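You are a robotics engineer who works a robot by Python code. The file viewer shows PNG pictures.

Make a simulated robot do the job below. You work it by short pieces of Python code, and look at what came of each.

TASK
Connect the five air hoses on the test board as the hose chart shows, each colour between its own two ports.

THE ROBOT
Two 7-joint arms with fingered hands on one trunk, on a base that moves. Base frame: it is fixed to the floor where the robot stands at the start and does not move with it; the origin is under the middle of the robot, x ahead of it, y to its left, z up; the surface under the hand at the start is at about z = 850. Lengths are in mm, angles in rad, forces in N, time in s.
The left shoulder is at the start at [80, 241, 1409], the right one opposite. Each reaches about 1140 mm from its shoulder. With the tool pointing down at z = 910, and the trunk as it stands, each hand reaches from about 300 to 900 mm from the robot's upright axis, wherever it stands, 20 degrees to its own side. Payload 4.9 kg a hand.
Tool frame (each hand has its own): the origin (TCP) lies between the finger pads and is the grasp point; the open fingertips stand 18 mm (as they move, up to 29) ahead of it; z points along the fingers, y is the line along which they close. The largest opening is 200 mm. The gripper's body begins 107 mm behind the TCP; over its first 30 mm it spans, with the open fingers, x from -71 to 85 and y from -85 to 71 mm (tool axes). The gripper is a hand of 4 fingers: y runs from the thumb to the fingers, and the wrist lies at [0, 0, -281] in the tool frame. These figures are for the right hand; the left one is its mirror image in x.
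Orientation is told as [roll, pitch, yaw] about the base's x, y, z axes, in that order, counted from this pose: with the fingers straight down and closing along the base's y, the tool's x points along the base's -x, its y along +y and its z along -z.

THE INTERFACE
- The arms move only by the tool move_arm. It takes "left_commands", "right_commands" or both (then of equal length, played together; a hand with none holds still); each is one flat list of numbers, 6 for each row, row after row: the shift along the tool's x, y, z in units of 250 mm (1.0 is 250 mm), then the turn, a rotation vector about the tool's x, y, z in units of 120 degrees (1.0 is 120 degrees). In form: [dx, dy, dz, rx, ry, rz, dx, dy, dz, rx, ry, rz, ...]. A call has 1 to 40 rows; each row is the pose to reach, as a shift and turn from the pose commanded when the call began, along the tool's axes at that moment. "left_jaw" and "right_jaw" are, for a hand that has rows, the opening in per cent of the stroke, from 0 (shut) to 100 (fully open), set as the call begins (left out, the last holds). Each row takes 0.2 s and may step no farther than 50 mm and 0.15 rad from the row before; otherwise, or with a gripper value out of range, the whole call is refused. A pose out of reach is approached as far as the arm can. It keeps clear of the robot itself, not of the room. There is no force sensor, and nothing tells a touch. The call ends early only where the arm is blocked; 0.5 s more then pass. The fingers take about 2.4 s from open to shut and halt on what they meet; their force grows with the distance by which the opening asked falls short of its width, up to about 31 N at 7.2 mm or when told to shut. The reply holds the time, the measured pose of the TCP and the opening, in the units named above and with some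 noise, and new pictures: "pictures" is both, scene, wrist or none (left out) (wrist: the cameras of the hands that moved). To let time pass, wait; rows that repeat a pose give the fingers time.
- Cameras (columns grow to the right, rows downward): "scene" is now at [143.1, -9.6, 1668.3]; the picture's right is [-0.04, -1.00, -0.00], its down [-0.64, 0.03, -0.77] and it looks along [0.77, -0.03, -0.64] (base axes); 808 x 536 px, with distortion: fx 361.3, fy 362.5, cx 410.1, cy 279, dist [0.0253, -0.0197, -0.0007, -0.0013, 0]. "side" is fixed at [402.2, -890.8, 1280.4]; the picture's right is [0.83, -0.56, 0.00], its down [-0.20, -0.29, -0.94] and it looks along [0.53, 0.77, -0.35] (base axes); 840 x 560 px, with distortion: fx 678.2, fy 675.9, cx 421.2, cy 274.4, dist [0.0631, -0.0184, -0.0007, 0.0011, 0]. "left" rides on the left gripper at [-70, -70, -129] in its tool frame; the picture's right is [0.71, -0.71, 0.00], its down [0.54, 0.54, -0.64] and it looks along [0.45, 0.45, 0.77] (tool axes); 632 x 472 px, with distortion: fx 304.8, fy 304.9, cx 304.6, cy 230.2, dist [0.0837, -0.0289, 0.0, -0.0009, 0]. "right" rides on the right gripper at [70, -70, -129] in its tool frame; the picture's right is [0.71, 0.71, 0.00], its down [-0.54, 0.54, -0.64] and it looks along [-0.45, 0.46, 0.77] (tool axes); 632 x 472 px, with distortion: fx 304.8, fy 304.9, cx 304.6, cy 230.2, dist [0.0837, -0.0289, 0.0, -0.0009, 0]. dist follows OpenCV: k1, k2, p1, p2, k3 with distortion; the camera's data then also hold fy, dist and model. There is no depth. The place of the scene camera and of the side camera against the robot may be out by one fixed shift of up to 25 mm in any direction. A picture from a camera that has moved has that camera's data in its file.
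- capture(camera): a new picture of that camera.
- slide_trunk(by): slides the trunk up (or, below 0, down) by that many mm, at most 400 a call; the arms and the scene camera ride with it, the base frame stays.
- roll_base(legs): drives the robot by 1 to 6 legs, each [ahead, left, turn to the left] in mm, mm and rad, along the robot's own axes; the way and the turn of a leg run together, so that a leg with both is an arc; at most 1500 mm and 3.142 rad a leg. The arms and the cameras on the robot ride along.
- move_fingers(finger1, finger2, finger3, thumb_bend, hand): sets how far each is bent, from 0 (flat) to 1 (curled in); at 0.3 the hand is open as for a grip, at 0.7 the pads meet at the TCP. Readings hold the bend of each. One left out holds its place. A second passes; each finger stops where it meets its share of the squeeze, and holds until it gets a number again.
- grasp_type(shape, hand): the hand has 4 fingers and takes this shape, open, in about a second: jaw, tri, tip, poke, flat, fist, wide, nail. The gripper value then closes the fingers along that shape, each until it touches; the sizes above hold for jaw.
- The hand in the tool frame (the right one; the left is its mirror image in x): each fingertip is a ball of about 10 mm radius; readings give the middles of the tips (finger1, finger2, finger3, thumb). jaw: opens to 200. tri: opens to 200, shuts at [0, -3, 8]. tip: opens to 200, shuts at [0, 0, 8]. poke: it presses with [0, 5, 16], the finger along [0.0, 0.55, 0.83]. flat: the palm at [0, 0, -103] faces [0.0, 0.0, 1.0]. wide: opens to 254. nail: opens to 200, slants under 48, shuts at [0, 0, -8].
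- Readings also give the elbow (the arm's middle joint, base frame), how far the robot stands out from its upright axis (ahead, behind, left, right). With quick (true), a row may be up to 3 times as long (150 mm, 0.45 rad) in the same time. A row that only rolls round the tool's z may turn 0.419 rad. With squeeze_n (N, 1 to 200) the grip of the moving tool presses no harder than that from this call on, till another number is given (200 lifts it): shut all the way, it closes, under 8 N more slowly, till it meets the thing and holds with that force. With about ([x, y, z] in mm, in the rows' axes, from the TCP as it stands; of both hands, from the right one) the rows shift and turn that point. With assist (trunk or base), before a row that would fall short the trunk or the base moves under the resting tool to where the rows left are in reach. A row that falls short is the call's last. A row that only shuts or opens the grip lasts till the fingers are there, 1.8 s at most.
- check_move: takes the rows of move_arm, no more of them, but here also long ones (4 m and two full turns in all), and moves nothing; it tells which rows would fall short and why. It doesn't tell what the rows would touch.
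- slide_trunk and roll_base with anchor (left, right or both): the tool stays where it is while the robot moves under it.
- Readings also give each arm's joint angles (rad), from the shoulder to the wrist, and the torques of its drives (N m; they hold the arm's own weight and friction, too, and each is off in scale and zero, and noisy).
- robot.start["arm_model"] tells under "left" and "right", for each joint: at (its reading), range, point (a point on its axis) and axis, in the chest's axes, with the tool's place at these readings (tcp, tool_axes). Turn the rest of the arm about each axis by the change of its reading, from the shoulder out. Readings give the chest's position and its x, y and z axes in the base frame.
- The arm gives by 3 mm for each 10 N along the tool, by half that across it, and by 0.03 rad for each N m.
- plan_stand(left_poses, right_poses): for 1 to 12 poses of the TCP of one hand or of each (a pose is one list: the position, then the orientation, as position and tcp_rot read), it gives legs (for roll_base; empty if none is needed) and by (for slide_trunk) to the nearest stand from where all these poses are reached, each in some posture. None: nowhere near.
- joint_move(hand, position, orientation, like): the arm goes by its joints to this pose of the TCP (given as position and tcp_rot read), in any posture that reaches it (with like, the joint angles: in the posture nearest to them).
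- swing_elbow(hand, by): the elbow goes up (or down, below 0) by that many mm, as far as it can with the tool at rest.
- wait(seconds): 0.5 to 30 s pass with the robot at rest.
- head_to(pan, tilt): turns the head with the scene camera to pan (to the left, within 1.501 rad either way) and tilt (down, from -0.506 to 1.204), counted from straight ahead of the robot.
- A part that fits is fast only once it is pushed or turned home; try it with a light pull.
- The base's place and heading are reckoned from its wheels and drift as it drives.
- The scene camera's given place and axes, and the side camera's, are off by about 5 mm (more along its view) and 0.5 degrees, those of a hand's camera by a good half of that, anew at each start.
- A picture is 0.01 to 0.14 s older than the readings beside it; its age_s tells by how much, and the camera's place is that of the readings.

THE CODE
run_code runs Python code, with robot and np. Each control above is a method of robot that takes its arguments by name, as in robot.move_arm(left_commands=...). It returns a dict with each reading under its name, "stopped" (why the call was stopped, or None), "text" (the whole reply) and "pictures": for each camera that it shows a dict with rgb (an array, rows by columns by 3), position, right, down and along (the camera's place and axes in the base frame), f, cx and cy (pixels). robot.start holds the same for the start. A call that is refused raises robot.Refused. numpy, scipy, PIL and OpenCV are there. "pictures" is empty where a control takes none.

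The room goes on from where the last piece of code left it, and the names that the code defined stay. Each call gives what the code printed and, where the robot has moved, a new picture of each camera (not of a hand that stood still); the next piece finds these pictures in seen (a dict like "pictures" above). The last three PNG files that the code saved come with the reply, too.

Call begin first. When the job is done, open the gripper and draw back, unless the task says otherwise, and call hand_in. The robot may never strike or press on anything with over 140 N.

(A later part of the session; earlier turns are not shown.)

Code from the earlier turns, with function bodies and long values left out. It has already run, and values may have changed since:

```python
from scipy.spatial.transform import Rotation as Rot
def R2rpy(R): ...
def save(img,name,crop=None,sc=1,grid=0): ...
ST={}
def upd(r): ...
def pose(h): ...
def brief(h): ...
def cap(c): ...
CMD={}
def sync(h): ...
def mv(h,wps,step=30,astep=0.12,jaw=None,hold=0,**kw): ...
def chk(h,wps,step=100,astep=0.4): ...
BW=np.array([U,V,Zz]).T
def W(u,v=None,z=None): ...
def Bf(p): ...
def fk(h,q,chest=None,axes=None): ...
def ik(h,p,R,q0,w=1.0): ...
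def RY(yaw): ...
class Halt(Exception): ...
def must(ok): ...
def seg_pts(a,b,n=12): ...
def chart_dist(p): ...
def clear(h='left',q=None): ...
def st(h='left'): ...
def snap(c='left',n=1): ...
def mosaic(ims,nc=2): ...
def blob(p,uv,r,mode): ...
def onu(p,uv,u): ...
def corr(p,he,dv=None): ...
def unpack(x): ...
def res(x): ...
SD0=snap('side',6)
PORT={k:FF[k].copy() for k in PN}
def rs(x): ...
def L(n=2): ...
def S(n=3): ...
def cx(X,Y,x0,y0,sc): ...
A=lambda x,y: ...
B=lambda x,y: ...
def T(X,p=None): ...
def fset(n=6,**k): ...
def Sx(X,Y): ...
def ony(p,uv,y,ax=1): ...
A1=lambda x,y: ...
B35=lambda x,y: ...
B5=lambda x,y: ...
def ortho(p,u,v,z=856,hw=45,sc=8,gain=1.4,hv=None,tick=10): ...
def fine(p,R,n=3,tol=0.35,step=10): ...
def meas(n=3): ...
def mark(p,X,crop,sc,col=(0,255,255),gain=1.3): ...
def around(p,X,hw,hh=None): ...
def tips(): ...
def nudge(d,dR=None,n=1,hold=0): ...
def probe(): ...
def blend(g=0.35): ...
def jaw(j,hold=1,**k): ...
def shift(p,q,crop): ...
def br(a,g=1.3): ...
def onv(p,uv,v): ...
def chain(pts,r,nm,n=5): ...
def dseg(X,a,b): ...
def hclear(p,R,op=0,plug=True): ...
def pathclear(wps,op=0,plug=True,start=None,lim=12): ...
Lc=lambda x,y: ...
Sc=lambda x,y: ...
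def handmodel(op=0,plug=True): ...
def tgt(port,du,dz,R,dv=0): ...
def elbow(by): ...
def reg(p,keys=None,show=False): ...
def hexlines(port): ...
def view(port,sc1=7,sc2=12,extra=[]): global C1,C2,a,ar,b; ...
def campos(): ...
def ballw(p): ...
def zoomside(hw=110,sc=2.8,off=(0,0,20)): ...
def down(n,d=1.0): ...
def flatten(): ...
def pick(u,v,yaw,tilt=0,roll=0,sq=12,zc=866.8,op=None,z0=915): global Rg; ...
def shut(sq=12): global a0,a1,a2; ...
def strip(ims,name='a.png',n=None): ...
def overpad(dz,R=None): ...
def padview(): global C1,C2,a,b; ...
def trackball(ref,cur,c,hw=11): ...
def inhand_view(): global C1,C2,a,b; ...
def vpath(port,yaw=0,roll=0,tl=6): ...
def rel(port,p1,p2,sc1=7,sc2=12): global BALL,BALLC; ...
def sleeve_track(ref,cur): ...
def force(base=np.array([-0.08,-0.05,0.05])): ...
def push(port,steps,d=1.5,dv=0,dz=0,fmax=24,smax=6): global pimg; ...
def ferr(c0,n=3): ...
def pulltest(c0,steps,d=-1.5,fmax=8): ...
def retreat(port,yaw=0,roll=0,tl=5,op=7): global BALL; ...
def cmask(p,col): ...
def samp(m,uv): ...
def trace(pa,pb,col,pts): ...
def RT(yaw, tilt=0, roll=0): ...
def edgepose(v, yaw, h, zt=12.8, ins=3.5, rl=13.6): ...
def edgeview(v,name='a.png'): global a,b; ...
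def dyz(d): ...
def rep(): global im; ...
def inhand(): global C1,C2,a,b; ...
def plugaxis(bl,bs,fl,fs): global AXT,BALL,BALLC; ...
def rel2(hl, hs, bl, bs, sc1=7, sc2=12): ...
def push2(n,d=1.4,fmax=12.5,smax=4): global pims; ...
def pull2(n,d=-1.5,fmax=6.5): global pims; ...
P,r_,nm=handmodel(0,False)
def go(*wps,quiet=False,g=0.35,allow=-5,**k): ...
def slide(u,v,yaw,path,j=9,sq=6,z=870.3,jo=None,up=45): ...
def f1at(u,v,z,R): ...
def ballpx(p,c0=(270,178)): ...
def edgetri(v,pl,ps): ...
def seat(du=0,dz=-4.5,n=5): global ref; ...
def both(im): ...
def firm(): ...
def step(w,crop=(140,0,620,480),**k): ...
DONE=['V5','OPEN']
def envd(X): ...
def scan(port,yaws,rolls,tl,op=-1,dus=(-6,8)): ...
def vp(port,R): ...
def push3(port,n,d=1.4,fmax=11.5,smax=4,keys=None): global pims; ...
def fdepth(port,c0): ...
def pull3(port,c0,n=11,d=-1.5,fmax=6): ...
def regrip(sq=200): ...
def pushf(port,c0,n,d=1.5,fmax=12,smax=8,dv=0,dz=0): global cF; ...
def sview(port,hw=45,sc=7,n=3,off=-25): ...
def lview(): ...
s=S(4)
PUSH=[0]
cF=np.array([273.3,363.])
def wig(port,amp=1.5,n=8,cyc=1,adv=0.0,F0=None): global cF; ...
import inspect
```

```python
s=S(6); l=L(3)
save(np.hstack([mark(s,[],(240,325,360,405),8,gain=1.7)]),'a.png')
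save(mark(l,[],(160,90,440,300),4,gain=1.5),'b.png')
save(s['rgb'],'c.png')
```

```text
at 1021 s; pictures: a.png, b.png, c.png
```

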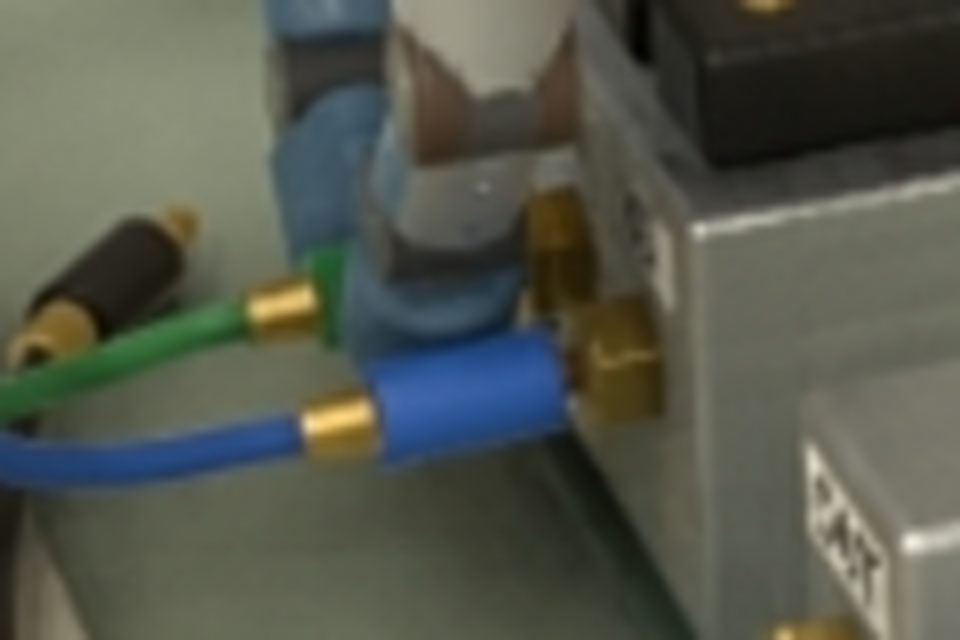

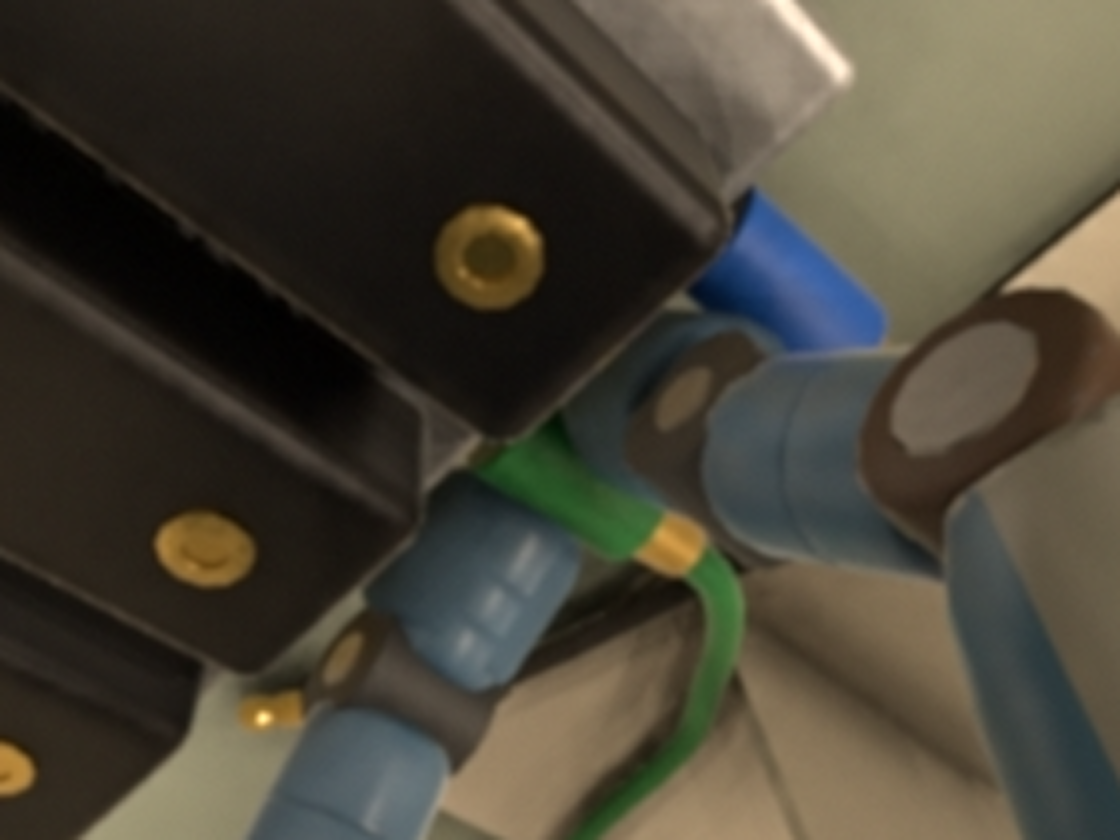

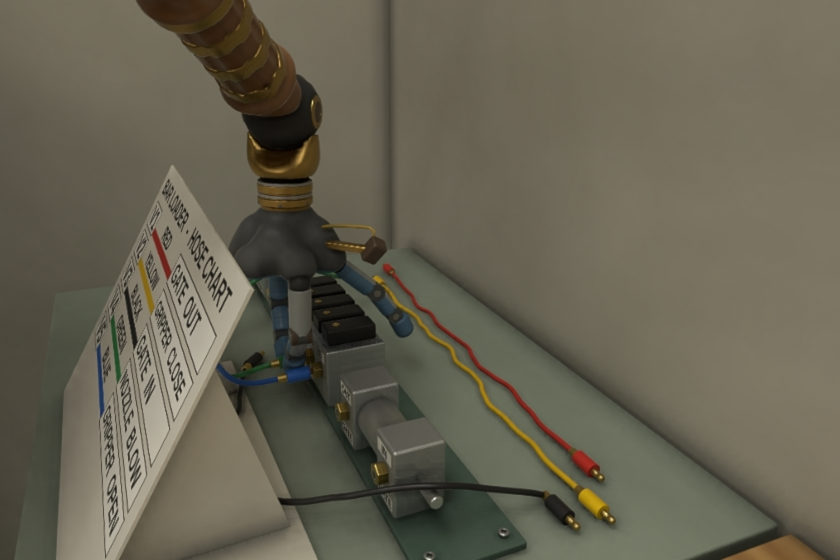

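```python
print(ST['left_fingertips'],ST['left_bend'],force())
nudge((0,-1,0.3),hold=1); print(force(),ST['left_fingertips'])
wig('V4',1.6,8,2,F0=12)
st()
save(np.hstack([mark(S(5),[],(240,325,360,405),8,gain=1.7)]),'a.png')
```

```text
[[-142.3, 0.0, -11.4], [0.9, 14.8, 6.7], [141.9, 0.3, -11.4], [-0.6, -12.4, 7.7]] [0.0, 0.69, 0.0, 0.68] [ 9.   2.8 -0.5]
[ 7.   1.7 -0.3] [[-142.3, 0.0, -11.4], [0.9, 14.8, 6.7], [141.9, 0.3, -11.4], [-0.6, -12.4, 7.7]]
cmd 7.8 [1.6 0. ] F [ 7.8  2.6 -0.4] [-34.9   0.   -0.7] f2x 0.9
cmd 8.7 [1.1 1.1] F [ 9.8  3.1 -0.5] [-34.9   0.    0.1] f2x 0.9
cmd 9.4 [0.  1.6] F [10.   2.2 -0.5] [-34.6   0.    0.3] f2x 2.1
cmd 10.1 [-1.1  1.1] F [11.5  0.9 -0.5] [-34.3   0.   -0.2] f2x 2.1
cmd 10.3 [-1.6  0. ] F [10.7 -0.3 -0.4] [-34.2   0.   -0.2] f2x 2.1
cmd 10.8 [-1.1 -1.1] F [12.  -0.2 -0.5] [-34.3   0.   -1.1] f2x 2.1
cmd 10.8 [-0.  -1.6] F [11.5  1.1 -0.5] [-34.2  -0.   -1.2] f2x 2.1
cmd 11.0 [ 1.1 -1.1] F [13.2  2.7 -0.7] [-34.2  -0.   -1.3] f2x 2.1
cmd 10.5 [ 1.6 -0. ] F [10.9  2.4 -0.6] [-34.    0.   -0.7] f2x 2.1
cmd 10.9 [1.1 1.1] F [ 9.9  3.  -0.5] [-33.7   0.    0.4] f2x 2.1
cmd 11.7 [0.  1.6] F [11.2  2.2 -0.6] [-33.7   0.    0.3] f2x 2.1
cmd 11.9 [-1.1  1.1] F [10.2  0.5 -0.5] [-33.3   0.   -0.2] f2x 2.1
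cmd 12.6 [-1.6  0. ] F [12.  -0.8 -0.5] [-33.    0.   -0.4] f2x 2.1
cmd 12.6 [-1.1 -1.1] F [12.  -0.1 -0.5] [-33.    0.   -1.2] f2x 2.1
cmd 12.6 [-0.  -1.6] F [13.   0.9 -0.6] [-32.8   0.   -1.3] f2x 2.1
cmd 12.2 [ 1.1 -1.1] F [11.9  3.5 -0.6] [-32.7   0.   -1.3] f2x 2.1
cmd 12.2 [ 1.6 -0. ] F [10.7  3.6 -0.6] [-32.5  -0.   -0.7] f2x 2.1
cmd 12.7 [0. 0.] F [10.8  2.5 -0.5] [-31.9  -0.   -0.8] f2x 2.1
uvz [705.2 -74.  902.8] rpy [-2.2  2.5 -1.2] q [-1.15  1.43  2.27  1.94 -1.14 -1.06  0.58] elb [ 501. -319. 1419.] {'fore': 68, 'upper': 260, 'wrist': 55, 'palm': 53, 'cam': 159} t 1031.5
at 1032 s; pictures: scene, left, side, a.png
```

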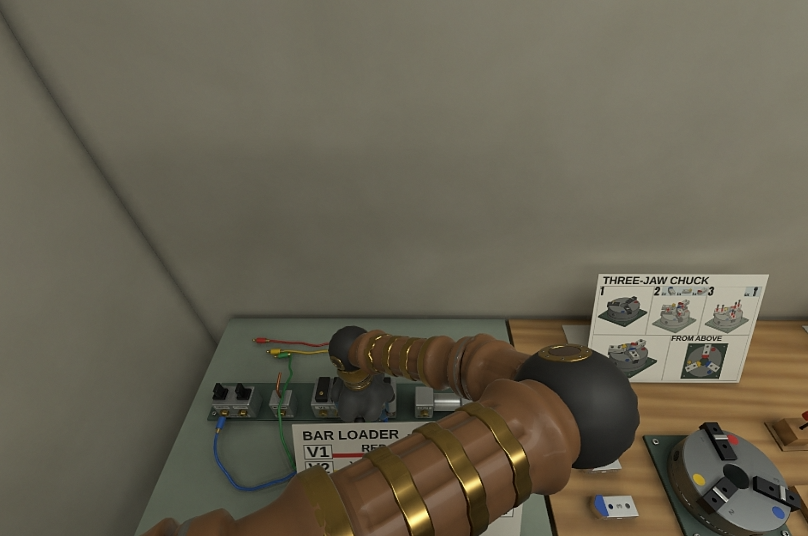

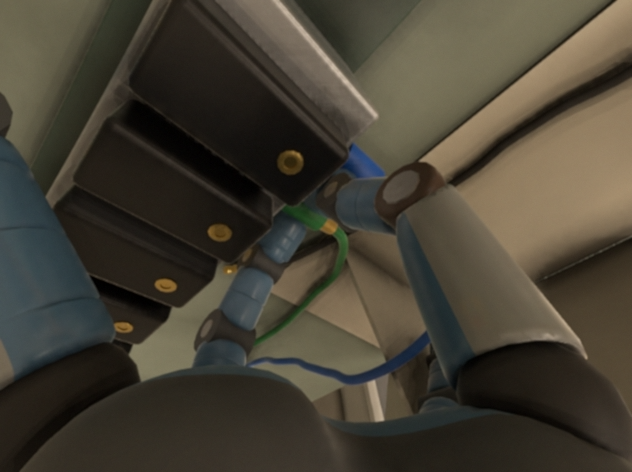

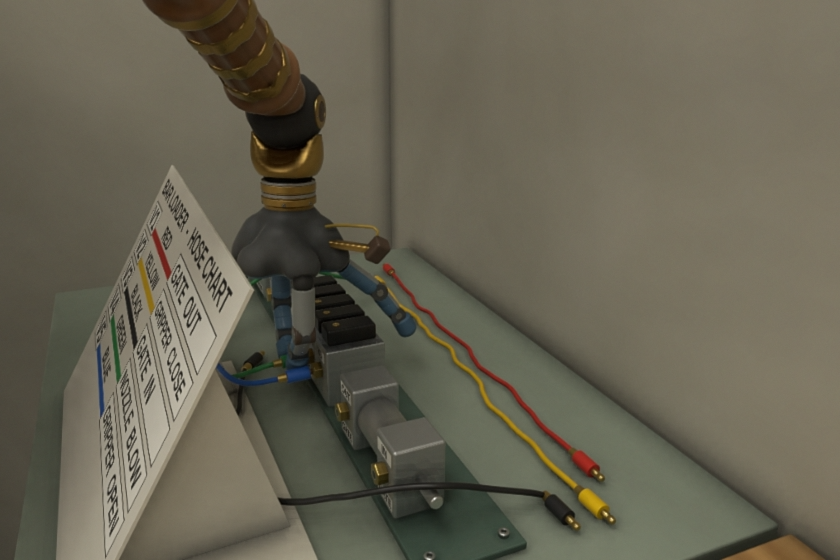

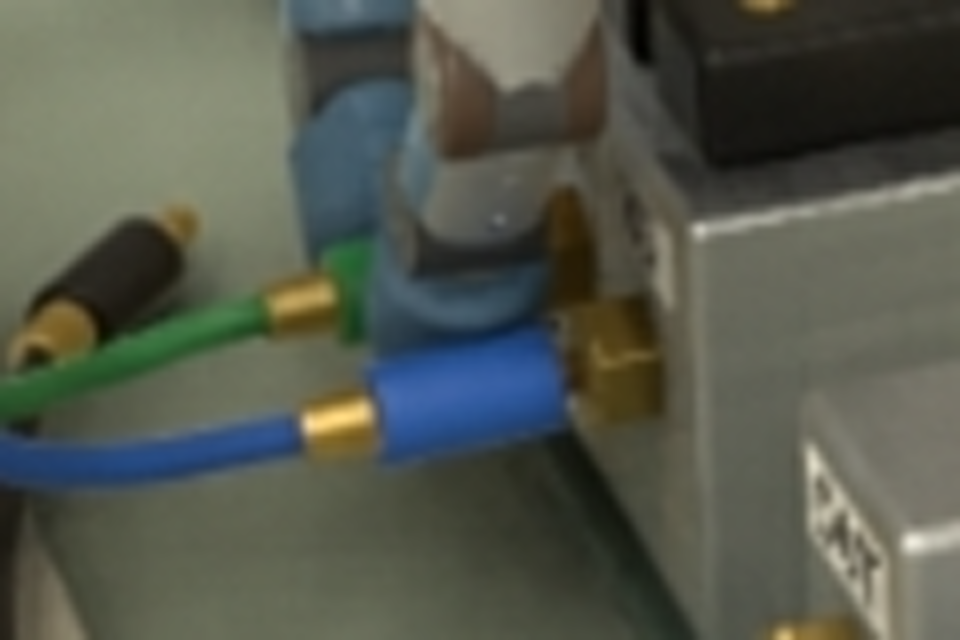

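```python
nudge((0,-0.5,0.2),hold=1)
wig('V4',1.5,8,2,F0=12)
st(); print(ST['left_fingertips'])
save(np.hstack([mark(S(5),[],(240,325,360,405),8,gain=1.7)]),'a.png')
```

```text
cmd 13.0 [1.5 0. ] F [10.8  2.9 -0.6] [-31.8  -0.   -0.6] f2x 2.1
cmd 13.4 [1.1 1.1] F [ 9.8  1.4 -0.5] [-31.6   0.    0.3] f2x 2.1
cmd 14.2 [0.  1.5] F [11.3  1.9 -0.6] [-31.4   0.    0.3] f2x 2.1
cmd 14.4 [-1.1  1.1] F [11.8  1.1 -0.6] [-31.2   0.    0.2] f2x 2.9
cmd 14.5 [-1.5  0. ] F [11.2  0.  -0.5] [-30.8   0.   -0.5] f2x 2.9
cmd 14.8 [-1.1 -1.1] F [11.9 -0.6 -0.5] [-31.    0.   -1.5] f2x 2.9
cmd 14.8 [-0.  -1.5] F [12.9  0.8 -0.6] [-31.1   0.   -1.6] f2x 2.9
cmd 14.5 [ 1.1 -1.1] F [11.7  2.4 -0.6] [-31.1  -0.   -1.5] f2x 2.9
cmd 14.6 [ 1.5 -0. ] F [11.1  3.3 -0.6] [-30.9   0.   -0.9] f2x 2.9
cmd 14.9 [1.1 1.1] F [12.5  3.5 -0.7] [-30.6   0.   -0.2] f2x 2.9
cmd 14.8 [0.  1.5] F [ 9.8  0.7 -0.4] [-30.7   0.   -0.1] f2x 2.9
cmd 15.5 [-1.1  1.1] F [11.6 -0.1 -0.5] [-30.7   0.   -0. ] f2x 2.9
cmd 15.7 [-1.5  0. ] F [11.7 -1.5 -0.4] [-30.7   0.   -0.2] f2x 2.9
cmd 15.8 [-1.1 -1.1] F [12.2 -0.6 -0.5] [-30.6   0.   -0.6] f2x 2.9
cmd 15.7 [-0.  -1.5] F [13.8  0.9 -0.6] [-30.6  -0.   -0.6] f2x 2.9
cmd 15.1 [ 1.1 -1.1] F [12.4  2.5 -0.6] [-30.7   0.   -0.6] f2x 2.9
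cmd 14.9 [ 1.5 -0. ] F [12.6  3.5 -0.7] [-30.7   0.   -0.6] f2x 2.9
cmd 14.7 [0. 0.] F [11.3  2.5 -0.6] [-30.6   0.   -0.6] f2x 2.9
uvz [707.7 -74.5 903.9] rpy [-2.1  2.4 -1.2] q [-1.15  1.43  2.26  1.94 -1.15 -1.06  0.58] elb [ 499. -320. 1421.] {'fore': 69, 'upper': 260, 'wrist': 56, 'palm': 53, 'cam': 159} t 1041.2
[[-142.3, 0.0, -11.4], [2.9, 13.8, 7.1], [141.9, 0.3, -11.4], [-0.4, -13.2, 6.8]]
at 1041 s; pictures: scene, side, a.png
```

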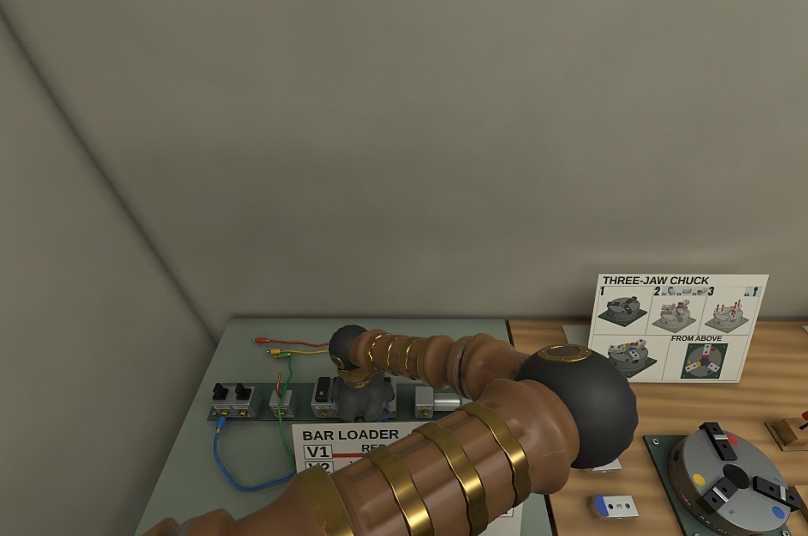

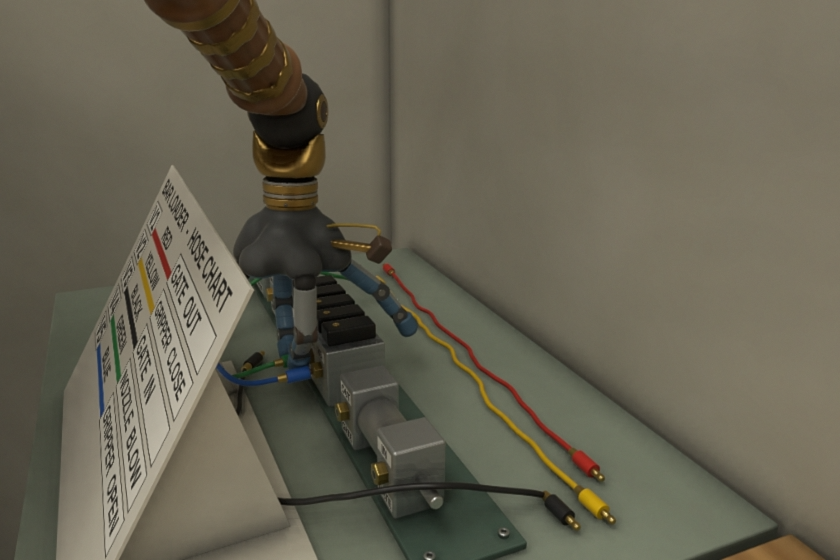

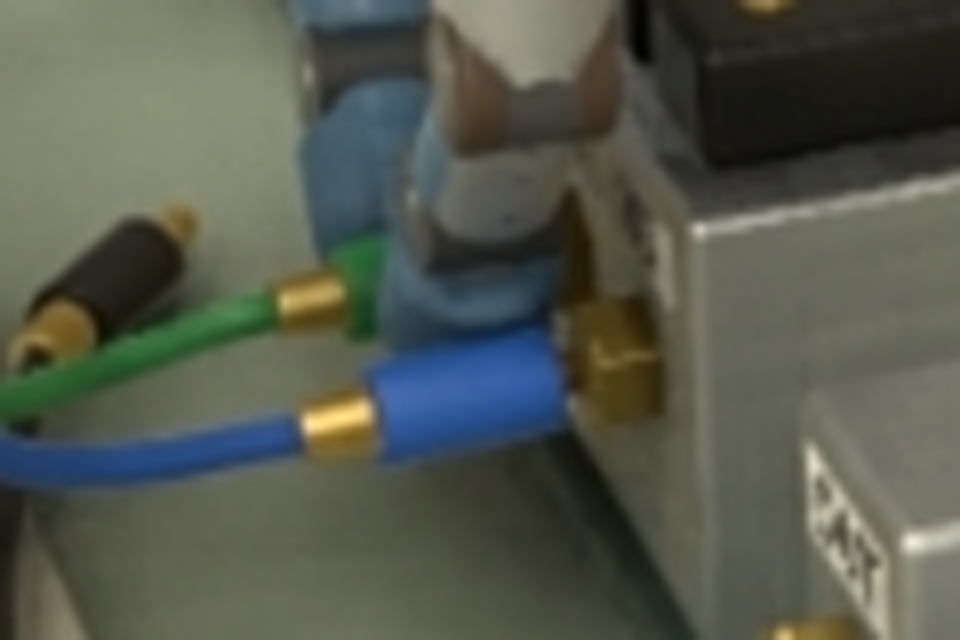

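```python
REF=L(2)
nudge((0,-0.6,0),hold=1)
pushf('V4',cF,16,d=-1.3,fmax=7.5,smax=14)
st()
```

```text
cmd 13.4 F [ 9.5 -0.6 -0.4] slip [-0.51 -0.06] [-30.6   0.   -0.6] 2.9 -142.3
cmd 12.1 F [ 6.7 -1.  -0.2] slip [-0.9  -0.44] [-30.6   0.   -0.6] 1.5 -142.3
cmd 10.8 F [ 5.4 -1.2 -0.2] slip [-1.23 -0.7 ] [-30.6  -0.   -0.6] 1.5 -142.3
cmd 9.5 F [ 2.9 -1.3 -0.1] slip [-1.51 -0.96] [-30.6  -0.   -0.5] 1.5 -142.3
cmd 8.2 F [ 0.7 -2.3  0.1] slip [-1.9  -1.24] [-30.6  -0.   -0.4] 1.5 -142.3
cmd 6.9 F [-0.8 -3.   0.1] slip [-2.52 -1.54] [-30.6   0.   -0.3] 1.5 -142.3
cmd 5.6 F [-3.2 -3.8  0.2] slip [-2.88 -1.76] [-30.6   0.   -0.3] 1.5 -142.3
cmd 4.3 F [-5.6 -4.1  0.3] slip [-3.21 -1.94] [-30.8   0.   -0.2] 1.5 -142.3
cmd 3.0 F [-7.4 -4.4  0.4] slip [-3.55 -2.27] [-30.9  -0.   -0.1] 1.5 -142.3
cmd 1.7 F [-10.4  -4.8   0.4] slip [-3.9  -2.32] [-30.8   0.    0.2] -0.6 -142.3
uvz [704.2 -74.3 903.7] rpy [-2.1  1.7 -0.9] q [-1.17  1.43  2.27  1.96 -1.12 -1.05  0.57] elb [ 490. -321. 1426.] {'fore': 65, 'upper': 262, 'wrist': 50, 'palm': 48, 'cam': 155} t 1046.8
at 1047 s; pictures: scene, side
```

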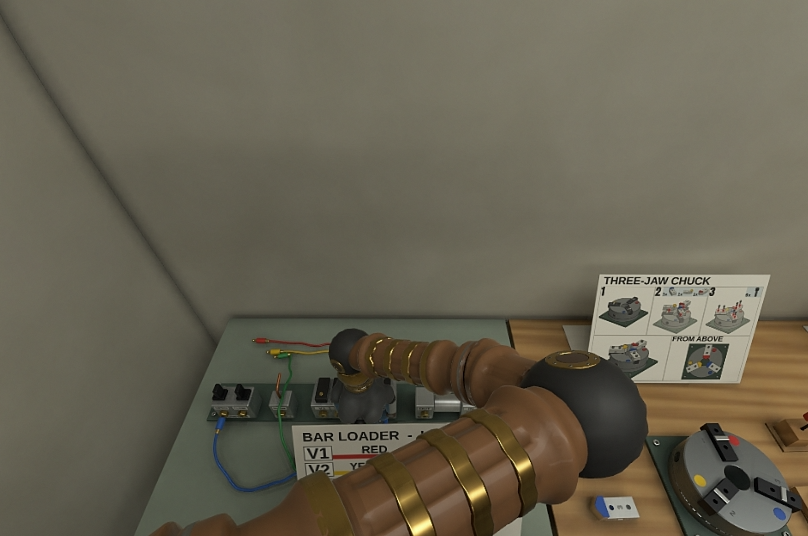

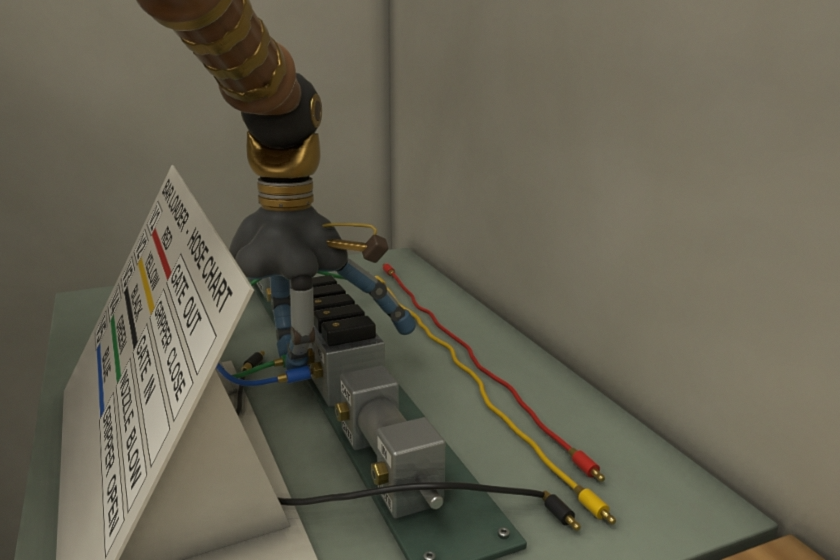

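```python
nudge((5,1.3,0),n=2,hold=1); print(force()); st()
P4=(Bf(CMD['left'][0]).copy(),CMD['left'][1].copy()); P4m=(Bf(pose('left')[0]),pose('left')[1]); print(P4[0],P4m[0],np.degrees(R2rpy(BW.T@P4[1])))
L4=L(3); print(fdepth('V4',cF))
jaw(8.2,4); print(force())
blend(0.7); st()
save(np.hstack([mark(S(5),[],(240,325,360,405),8,gain=1.7)]),'a.png')
save(mark(L(2),[],(160,90,440,300),4,gain=1.5),'b.png')
```

```text
[-3.4 -2.1  0.2]
uvz [705.8 -73.9 904.7] rpy [-2.   1.9 -1.1] q [-1.16  1.43  2.27  1.95 -1.12 -1.06  0.57] elb [ 493. -321. 1423.] {'fore': 67, 'upper': 262, 'wrist': 52, 'palm': 50, 'cam': 156} t 1047.6
[704.458 -73.983 903.86 ] [705.824 -73.949 904.7  ] [-2.368  2.001 -1.132]
(array([278.04, 361.38]), array([-30.9,  -0. ,   0.2]))
w 15.6 [0.0, 0.68, 0.0, 0.67] [[-142.3, 0.0, -11.4], [-0.4, 17.0, 7.2], [141.9, 0.3, -11.4], [0.0, -15.2, 7.1]]
[-1.1 -0.5  0.1]
uvz [705.1 -73.2 904.5] rpy [-2.1  2.  -1.1] q [-1.16  1.43  2.27  1.96 -1.13 -1.06  0.57] elb [ 494. -322. 1421.] {'fore': 67, 'upper': 262, 'wrist': 51, 'palm': 49, 'cam': 155} t 1048.8
at 1049 s; pictures: scene, left, side, a.png, b.png
```

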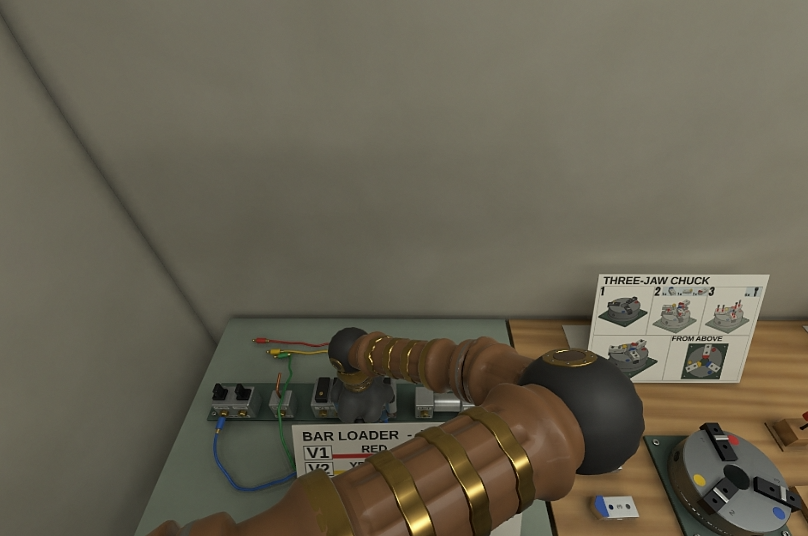

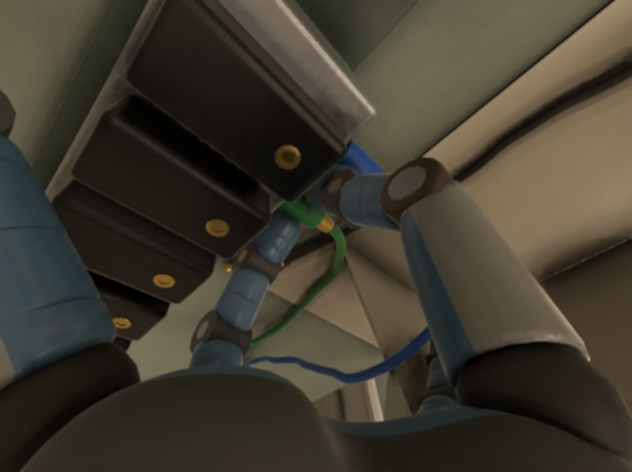

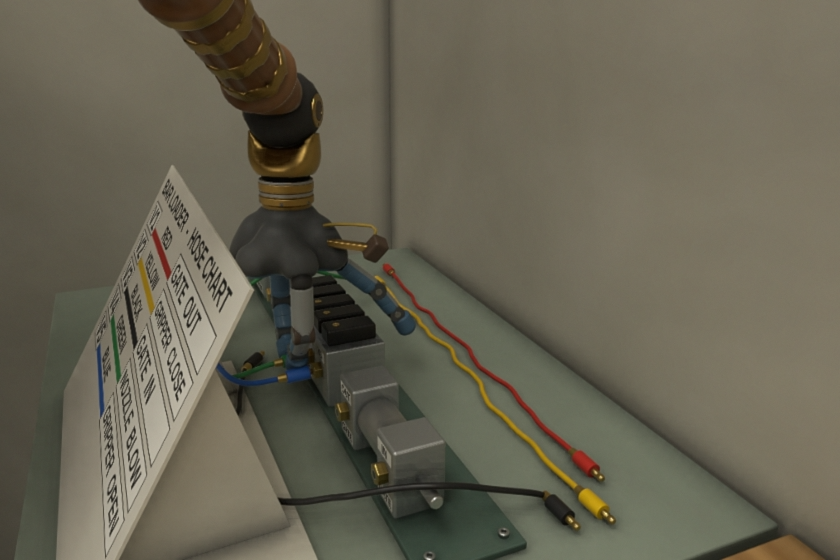

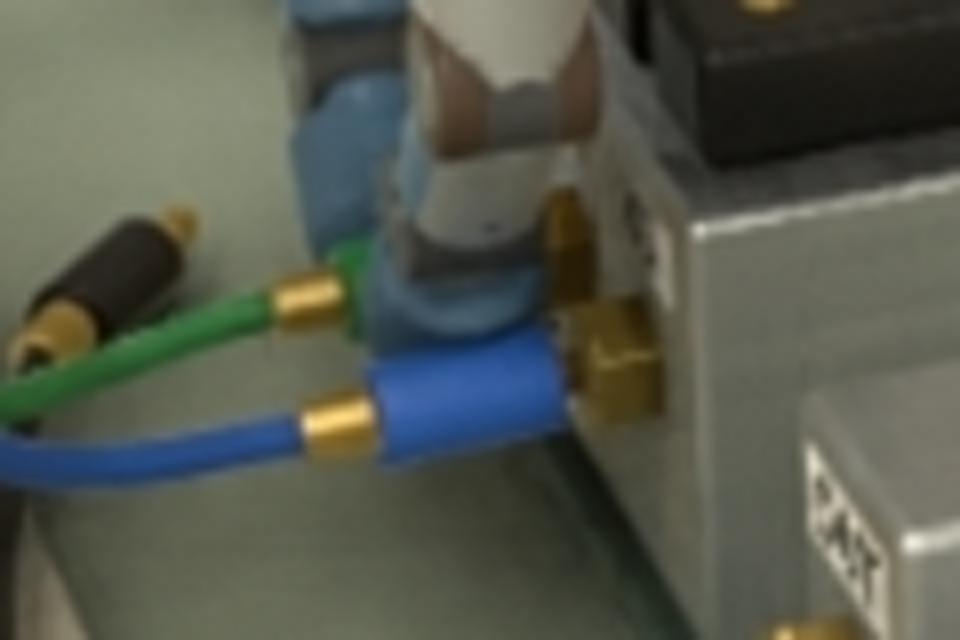

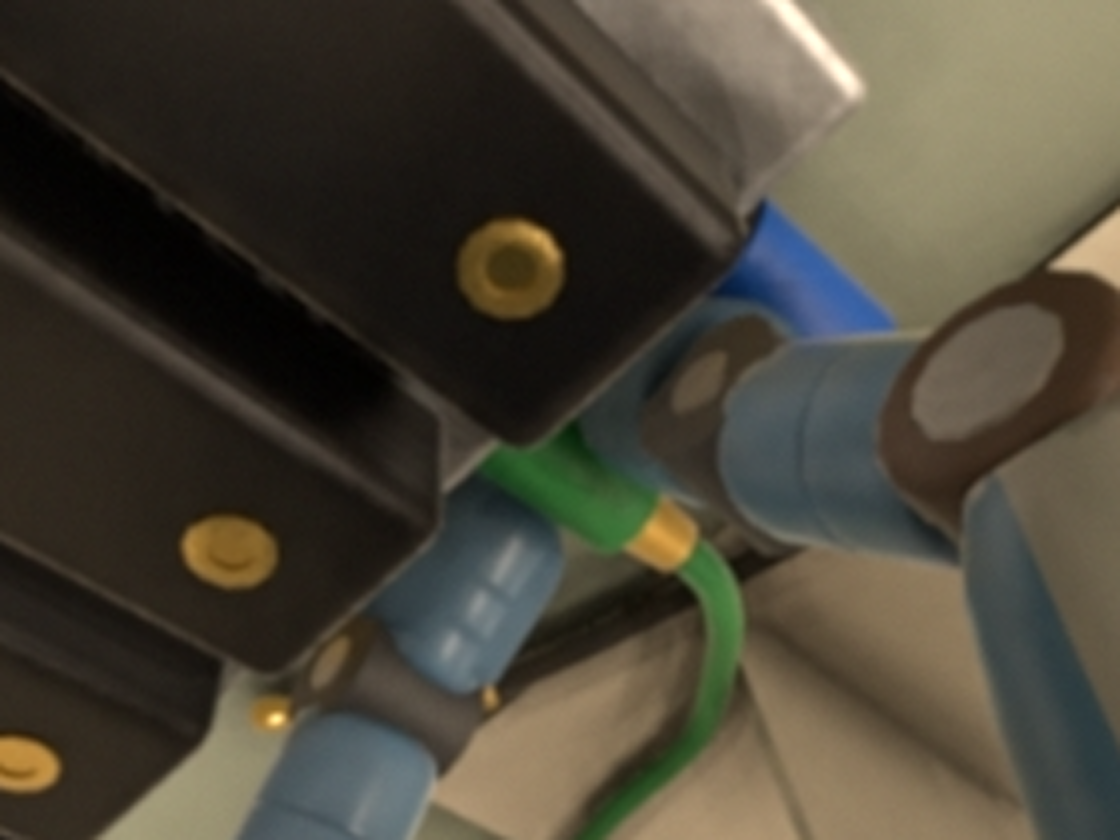

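```python
DONE[:]=['OPEN']
R0=CMD['left'][1]; R5=RT(-1,-2,-2.5); print(np.degrees(R2rpy(BW.T@R5)))
c=Bf(CMD['left'][0])
pth=[((c[0]-0.5,c[1]+0.5,c[2]+8),R0),((c[0]-2,c[1],c[2]+24),R0),((701,-111.9,928),R5),((700.3,-111.9,912),R5),((700.3,-111.9,904.3),R5)]
pathclear(pth,op=2,plug=False,lim=8)
DONE[:]=['OPEN','V4']
pathclear(pth[3:],op=2,plug=False,lim=8,start=(W(pth[2][0]),R5))
print(hclear(W(706,-111.9,904.3),R5,-1,False))
```

```text
[ 2.832  1.489 -1.082]
[704.4 -72.9 912.3] {'f3-ribL': 3.9}
[702.9 -73.4 928.3] {'f3-ribL': 4.1}
[ 701.  -111.9  928. ] {'f3-ribL': 7.1}
[ 700.3 -111.9  912. ] {}
[ 700.3 -111.9  904.3] {'pinch-valve': 7.1, 'pinch-sol': 8.0}
[ 700.3 -111.9  912. ] {'pinch-nbV4': 6.7}
[ 700.3 -111.9  904.3] {'pinch-nbV4': 2.1, 'pinch-valve': 7.1, 'pinch-sol': 8.0}
{'f1-valve': np.float64(19.843362416399856), 'f3-valve': np.float64(102.88992872190698), 'pinch-valve': np.float64(2.0124063550090874), 'palm-valve': np.float64(79.33333448795429), 'wrist-valve': np.float64(106.89385106597842), 'cam-valve': np.float64(108.02587983308564), 'f1-sol': np.float64(14.130766621739957), 'f3-sol': np.float64(91.12745552958282), 'pinch-sol': np.float64(2.873974210547244), 'palm-sol': np.float64(56.838473506624), 'wrist-sol': np.float64(85.3037820037511), 'cam-sol': np.float64(97.56646367766513), 'f1-cylIN': np.float64(154.47784375409165), 'f3-cylIN': np.float64(212.77707118648428), 'pinch-cylIN': np.float64(122.7002009796656), 'palm-cylIN': np.float64(150.25306182358733), 'wrist-cylIN': np.float64(194.65453315101794), 'cam-cylIN': np.float64(121.03324811104093), 'f1-cylOUT': np.float64(58.165201238649594), 'f3-cylOUT': np.float64(129.88838831983048), 'pinch-cylOUT': np.float64(30.861335304067943), 'palm-cylOUT': np.float64(85.71251821179509), 'wrist-cylOUT': np.float64(123.81570490455613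), 'cam-cylOUT': np.float64(88.19568684111232), 'f1-cyl': np.float64(96.05301747480317), 'f3-cyl': np.float64(165.71726622576924), 'pinch-cyl': np.float64(67.04129259878046), 'palm-cyl': np.float64(113.65878378090002), 'wrist-cyl': np.float64(155.34916790424342), 'cam-cyl': np.float64(101.40428439799734), 'f1-noz': np.float64(240.39835726090732), 'f3-noz': np.float64(230.0115665297943), 'pinch-noz': np.float64(163.3684516600743), 'palm-noz': np.float64(187.8993756065566), 'wrist-noz': np.float64(234.21898175008636), 'cam-noz': np.float64(315.66338993009344), 'f1-grip': np.float64(329.20384883731595), 'f3-grip': np.float64(312.8747189966762), 'pinch-grip': np.float64(254.51122015513727), 'palm-grip': np.float64(270.27903807343733), 'wrist-grip': np.float64(315.1657721176954), 'cam-grip': np.float64(403.28329684766214), 'f1-jaws': np.float64(334.67290317721694), 'f3-jaws': np.float64(320.9979115306142), 'pinch-jaws': np.float64(262.0958190831471), 'palm-jaws': np.float64(274.0493223573988), 'wrist-jaws': np.float64(318.42810216878127), 'cam-jaws': np.float64(408.2851379992901), 'f1-jawtop': np.float64(334.55210753827083), 'f3-jawtop': np.float64(322.88826290890745), 'pinch-jawtop': np.float64(265.5200221882348), 'palm-jawtop': np.float64(270.94692981108375), 'wrist-jawtop': np.float64(313.91629427375557), 'cam-jawtop': np.float64(407.26120467215054), 'f1-plate': np.float64(39.72910228526536), 'f3-plate': np.float64(154.28127455225774), 'pinch-plate': np.float64(33.6349593865253), 'palm-plate': np.float64(147.8333344879543), 'wrist-plate': np.float64(175.12831596684995), 'cam-plate': np.float64(156.19568684111232), 'f1-tube': np.float64(250.6397076573282), 'f3-tube': np.float64(248.72824192977026), 'pinch-tube': np.float64(183.22055778010764), 'palm-tube': np.float64(194.79298899024752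), 'wrist-tube': np.float64(239.85354348782687), 'cam-tube': np.float64(323.36030431485466), 'f1-chart': np.float64(171.07049888395923), 'f3-chart': np.float64(39.51036152401937), 'pinch-chart': np.float64(109.53254213757407), 'palm-chart': np.float64(56.1401327922416), 'wrist-chart': np.float64(64.45163991218686), 'cam-chart': np.float64(151.9646927952526), 'f1-ribL': np.float64(170.79915198539985), 'f3-ribL': np.float64(19.357488283032026), 'pinch-ribL': np.float64(80.02040557170498), 'palm-ribL': np.float64(70.90260730221338), 'wrist-ribL': np.float64(113.06730813983384), 'cam-ribL': np.float64(213.70968777360704), 'f1-ribR': np.float64(227.89570018570308), 'f3-ribR': np.float64(191.6385647046861), 'pinch-ribR': np.float64(143.01047954290672), 'palm-ribR': np.float64(153.71292365450867), 'wrist-ribR': np.float64(191.65928021975668), 'cam-ribR': np.float64(180.6747277424575), 'f1-wallB': np.float64(195.72219115155963), 'f3-wallB': np.float64(380.28704275617406), 'pinch-wallB': np.float64(311.6118287655355), 'palm-wallB': np.float64(264.2410873704897), 'wrist-wallB': np.float64(275.16152357424266), 'cam-wallB': np.float64(254.41996914030324), 'f1-wallL': np.float64(589.1542443188301), 'f3-wallL': np.float64(547.6574882830321), 'pinch-wallL': np.float64(520.3998449611513), 'palm-wallL': np.float64(519.5843305002534), 'wrist-wallL': np.float64(543.6403413156569), 'cam-wallL': np.float64(658.811071577685), 'f1-table': np.float64(43.50002459112284), 'f3-table': np.float64(63.1904454383814), 'pinch-table': np.float64(37.238811416388444), 'palm-table': np.float64(155.8333344879543), 'wrist-table': np.float64(182.89427865128437), 'cam-table': np.float64(164.19568684111232), 'f1-nbOPEN': np.float64(400.44490931621107), 'f3-nbOPEN': np.float64(359.367069721621), 'pinch-nbOPEN':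 np.float64(318.7973173389794), 'palm-nbOPEN': np.float64(338.72813251482904), 'wrist-nbOPEN': np.float64(383.4372799065492), 'cam-nbOPEN': np.float64(474.31211781724284), 'f1-nbV4': np.float64(115.12594572160967), 'f3-nbV4': np.float64(87.85332494443237), 'pinch-nbV4': np.float64(4.469121847108358), 'palm-nbV4': np.float64(107.55089833528444), 'wrist-nbV4': np.float64(135.46594860609565), 'cam-nbV4': np.float64(174.09471255204105)}
at 1049 s; pictures: none, as the robot has not moved
```

```python
DONE[:]=['OPEN']
go(*pth[:3],step=6)
DONE[:]=['OPEN','V4']
go(((699.8,-111.7,916),R5),step=6); print(force())
save(np.hstack([mark(S(5),[],(240,325,360,405),8,gain=1.7)]),'a.png')
l=reg(L(2),show=True); P=PORT['V5']
save(mark(l,[P+W(d,0,0) for d in (-40,-30,-20,-10,0)],(160,90,440,300),4,gain=1.5),'b.png')
print(fdepth('V4',cF),fdepth('V5',(282,377)))
```

```text
!! short 1.0 0.198 11, -0.22]
right_elbow: [52.5, -871.5, 1589.0]
left joints allow a turn about the tool's z of: [4.712, -2.618]
trunk travel left (down, up): [-533.0, 307.0]
robot x, y, heading: [174.6, -206.5, -0.17]
stands out: [654.0, 300.0, 338.0, 763.0]
chest position: [176.9, -212.8, 1511.9]
chest axes: [[0.986, -0.167, -0.0024], [0.167, 0.986, 0.0034], [0.0018, -0.0038, 1.0]]
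head pan, tilt: [-0.002, 0.799]
Traceback (most recent call last):
  File "code173", line 2, in <module>
    go(*pth[:3],step=6)
    ~~^^^^^^^^^^^^^^^^^
  File "code122", line 12, in go
    must(mv('left',w,**k)); blend(g)
    ~~~~^^^^^^^^^^^^^^^^^^
  File "code14", line 4, in must
    if not ok: raise Halt('move fell short')
               ^^^^^^^^^^^^^^^^^^^^^^^^^^^^^
Halt: move fell short
at 1050 s; pictures: scene, left, side
```

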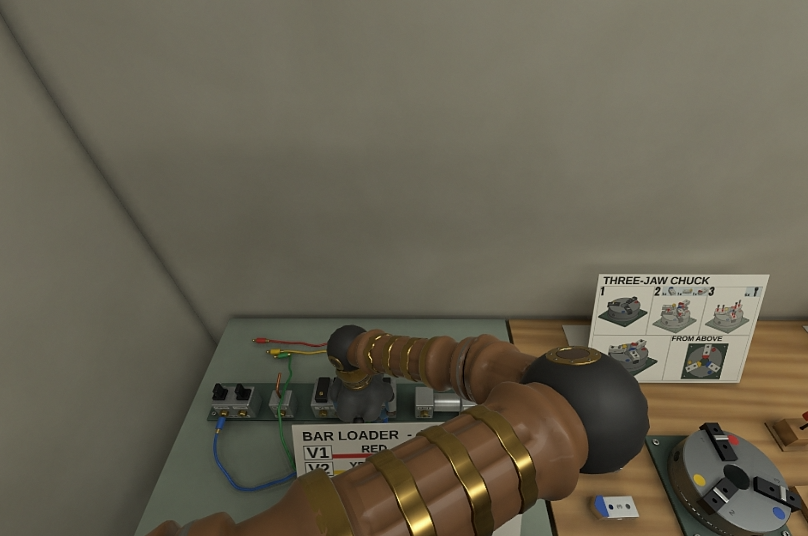

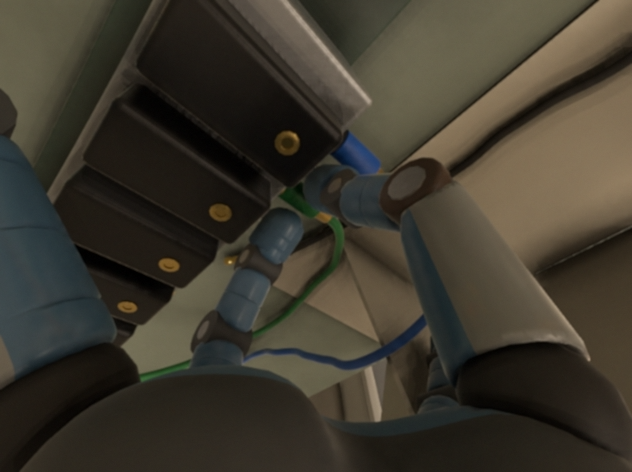

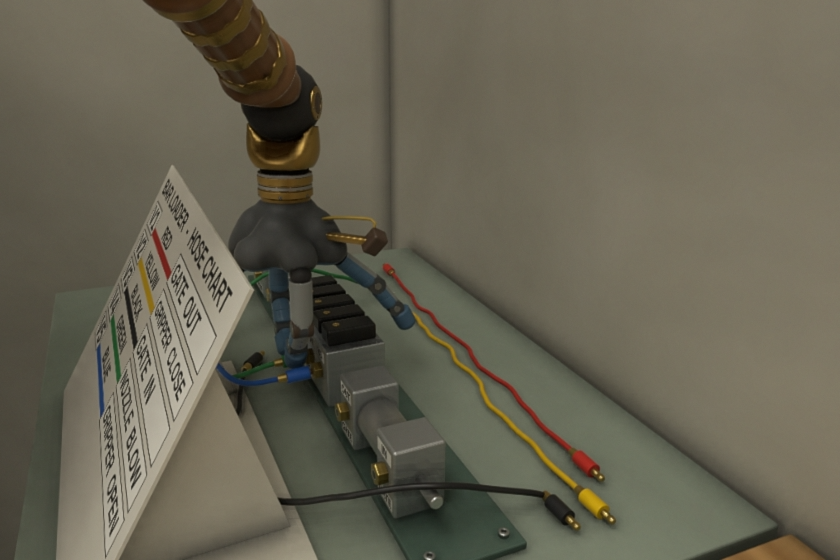

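```python
print(ST['text'][:1500]); st(); print(force()); print(Bf(CMD['left'][0]),np.degrees(R2rpy(BW.T@CMD['left'][1])))
```

```text
clock: 1049.7
left_position: [680.6, -193.5, 912.3]
left_tcp_rot: [-0.036, 0.035, -0.192]
left_gripper_width: 17.3
left_shape: tip
left_bend: [0.0, 0.69, 0.0, 0.67]
left_fingertips: [[-143.8, -0.4, -11.9], [1.3, 15.8, 5.8], [142.5, 0.8, -10.8], [0.0, -15.2, 7.1]]
left_joint angles: [-1.162, 1.44, 2.258, 1.97, -1.133, -1.066, 0.565]
left_joint torques: [-0.47, 26.62, -10.53, 1.74, -0.07, -0.25, -0.08]
left_elbow: [430.6, -399.6, 1427.9]
right_position: [420.8, -811.3, 1492.6]
right_tcp_rot: [0.004, 0.003, 0.911]
right_gripper_width: 61.4
right_shape: jaw
right_bend: [0.58, 0.58, 0.58, 0.58]
right_fingertips: [[40.8, -0.1, 7.9], [-0.4, 39.7, 8.0], [-40.3, 0.1, 7.6], [0.5, -40.0, 8.0]]
right_joint angles: [1.85, 1.691, -0.956, 2.157, 2.042, -1.997, -2.201]
right_joint torques: [-2.44, 36.66, 10.52, -3.08, 0.18, -0.11, -0.22]
right_elbow: [52.5, -871.5, 1589.0]
left joints allow a turn about the tool's z of: [4.712, -2.618]
trunk travel left (down, up): [-533.0, 307.0]
robot x, y, heading: [174.6, -206.5, -0.17]
stands out: [654.0, 300.0, 338.0, 763.0]
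chest position: [176.9, -212.8, 1511.9]
chest axes: [[0.986, -0.167, -0.0024], [0.167, 0.986, 0.0034], [0.0018, -0.0038, 1.0]]
head pan, tilt: [-0.002, 0.799]
uvz [703.7 -73.6 912.3] rpy [-2.1  2.  -1.1] q [-1.16  1.44  2.26  1.97 -1.13 -1.07  0.56] elb [ 493. -320. 1428.] {'fore': 71, 'upper': 267, 'wrist': 51, 'palm': 44, 'cam': 151} t 1049.7
[-0.4 -0.6  0. ]
[703.734 -73.604 912.3  ] [-2.063  2.005 -1.101]
at 1050 s; pictures: none, as the robot has not moved
```

```python
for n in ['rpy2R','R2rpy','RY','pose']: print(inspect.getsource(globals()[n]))
R0=np.diag([-1.,1,-1]); sync('left'); st(); print(np.degrees(Rot.from_matrix(P4[1].T@CMD['left'][1]).as_rotvec()))
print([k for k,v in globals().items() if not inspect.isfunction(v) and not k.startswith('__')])
```

```text
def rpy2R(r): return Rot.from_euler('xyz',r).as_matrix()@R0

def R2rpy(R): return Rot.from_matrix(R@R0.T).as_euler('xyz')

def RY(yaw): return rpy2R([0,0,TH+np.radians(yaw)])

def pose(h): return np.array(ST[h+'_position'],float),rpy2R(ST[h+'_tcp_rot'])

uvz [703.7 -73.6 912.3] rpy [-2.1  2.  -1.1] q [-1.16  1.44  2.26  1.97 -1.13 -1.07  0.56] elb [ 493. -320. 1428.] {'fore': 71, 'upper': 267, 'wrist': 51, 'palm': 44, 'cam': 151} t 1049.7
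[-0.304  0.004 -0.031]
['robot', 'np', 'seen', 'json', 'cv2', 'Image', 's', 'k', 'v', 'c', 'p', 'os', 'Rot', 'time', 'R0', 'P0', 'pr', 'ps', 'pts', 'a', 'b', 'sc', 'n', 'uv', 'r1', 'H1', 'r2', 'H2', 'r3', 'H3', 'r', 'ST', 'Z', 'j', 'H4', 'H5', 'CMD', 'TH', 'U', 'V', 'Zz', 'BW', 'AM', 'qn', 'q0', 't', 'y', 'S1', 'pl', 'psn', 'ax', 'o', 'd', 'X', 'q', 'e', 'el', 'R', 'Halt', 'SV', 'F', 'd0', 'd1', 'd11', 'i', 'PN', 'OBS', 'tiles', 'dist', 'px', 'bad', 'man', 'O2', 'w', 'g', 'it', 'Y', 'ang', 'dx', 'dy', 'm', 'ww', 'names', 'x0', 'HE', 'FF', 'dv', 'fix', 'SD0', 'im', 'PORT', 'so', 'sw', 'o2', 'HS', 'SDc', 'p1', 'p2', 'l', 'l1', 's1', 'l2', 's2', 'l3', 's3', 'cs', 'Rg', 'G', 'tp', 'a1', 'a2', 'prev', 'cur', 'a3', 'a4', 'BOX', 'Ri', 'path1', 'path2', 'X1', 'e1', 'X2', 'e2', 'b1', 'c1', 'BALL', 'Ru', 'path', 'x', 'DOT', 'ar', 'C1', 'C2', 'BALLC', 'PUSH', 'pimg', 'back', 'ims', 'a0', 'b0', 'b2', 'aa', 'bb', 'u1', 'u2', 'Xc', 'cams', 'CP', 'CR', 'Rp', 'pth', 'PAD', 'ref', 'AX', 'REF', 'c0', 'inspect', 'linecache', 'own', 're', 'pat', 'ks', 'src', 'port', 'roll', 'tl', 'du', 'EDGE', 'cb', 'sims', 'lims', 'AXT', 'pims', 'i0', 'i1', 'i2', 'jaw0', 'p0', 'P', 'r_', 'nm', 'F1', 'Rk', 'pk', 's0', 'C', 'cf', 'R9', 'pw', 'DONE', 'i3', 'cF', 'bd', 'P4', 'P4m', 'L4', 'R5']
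at 1050 s; pictures: none, as the robot has not moved
```

```python
R5=RT(-1,-2,-2.5); print(np.degrees(R2rpy(BW.T@R5)))
Rc=CMD['left'][1]
pth=[((703,-73.4,928),Rc),((701,-111.9,928),R5),((699.8,-111.7,916),R5)]
DONE[:]=['OPEN']
print(pathclear(pth+[((699.8,-111.7,904),R5)],op=2,plug=False,lim=8))
go(*pth[:2],step=6)
DONE[:]=['OPEN','V4']
go(pth[2],step=6); print(force())
save(np.hstack([mark(S(5),[],(240,325,360,405),8,gain=1.7)]),'a.png')
l=reg(L(2),show=True); P=PORT['V5']
save(mark(l,[P+W(d,0,0) for d in (-40,-30,-20,-10,0)],(160,90,440,300),4,gain=1.5),'b.png')
print(fdepth('V4',cF),fdepth('V5',(282,377)))
```

```text
[ 2.502  1.998 -0.913]
[703.  -73.4 928. ] {'f3-ribL': 4.6}
[ 701.  -111.9  928. ] {}
[ 699.8 -111.7  916. ] {}
[ 699.8 -111.7  904. ] {}
4.558732652296314
uvz [ 701.7 -111.1  927.2] rpy [ 2.1  2.2 -0.9] q [-1.26  1.47  2.25  1.94 -1.24 -0.99  0.75] elb [ 454. -343. 1448.] {'fore': 78, 'upper': 300, 'wrist': 47, 'palm': 34, 'cam': 144} t 1052.6
uvz [ 699.8 -111.8  915. ] rpy [ 2.1  2.2 -0.9] q [-1.26  1.45  2.26  1.92 -1.22 -0.98  0.75] elb [ 457. -338. 1438.] {'fore': 69, 'upper': 292, 'wrist': 46, 'palm': 39, 'cam': 148} t 1053.4
[-0.3  0.5  0. ]
reg ['D3', 'D4', 'D5'] shift [ 0.1  -2.89 -0.15] [-0.1 -0.5  0.1] res [-0.2  0.2  0.  -0.1  0.2 -0.2]
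(array([277.05, 361.89]), array([-32.1,   0. ,  -0.2])) (array([281.9 , 377.23]), array([-34.9,   0. ,  -1. ]))
at 1053 s; pictures: scene, left, side, a.png, b.png
```

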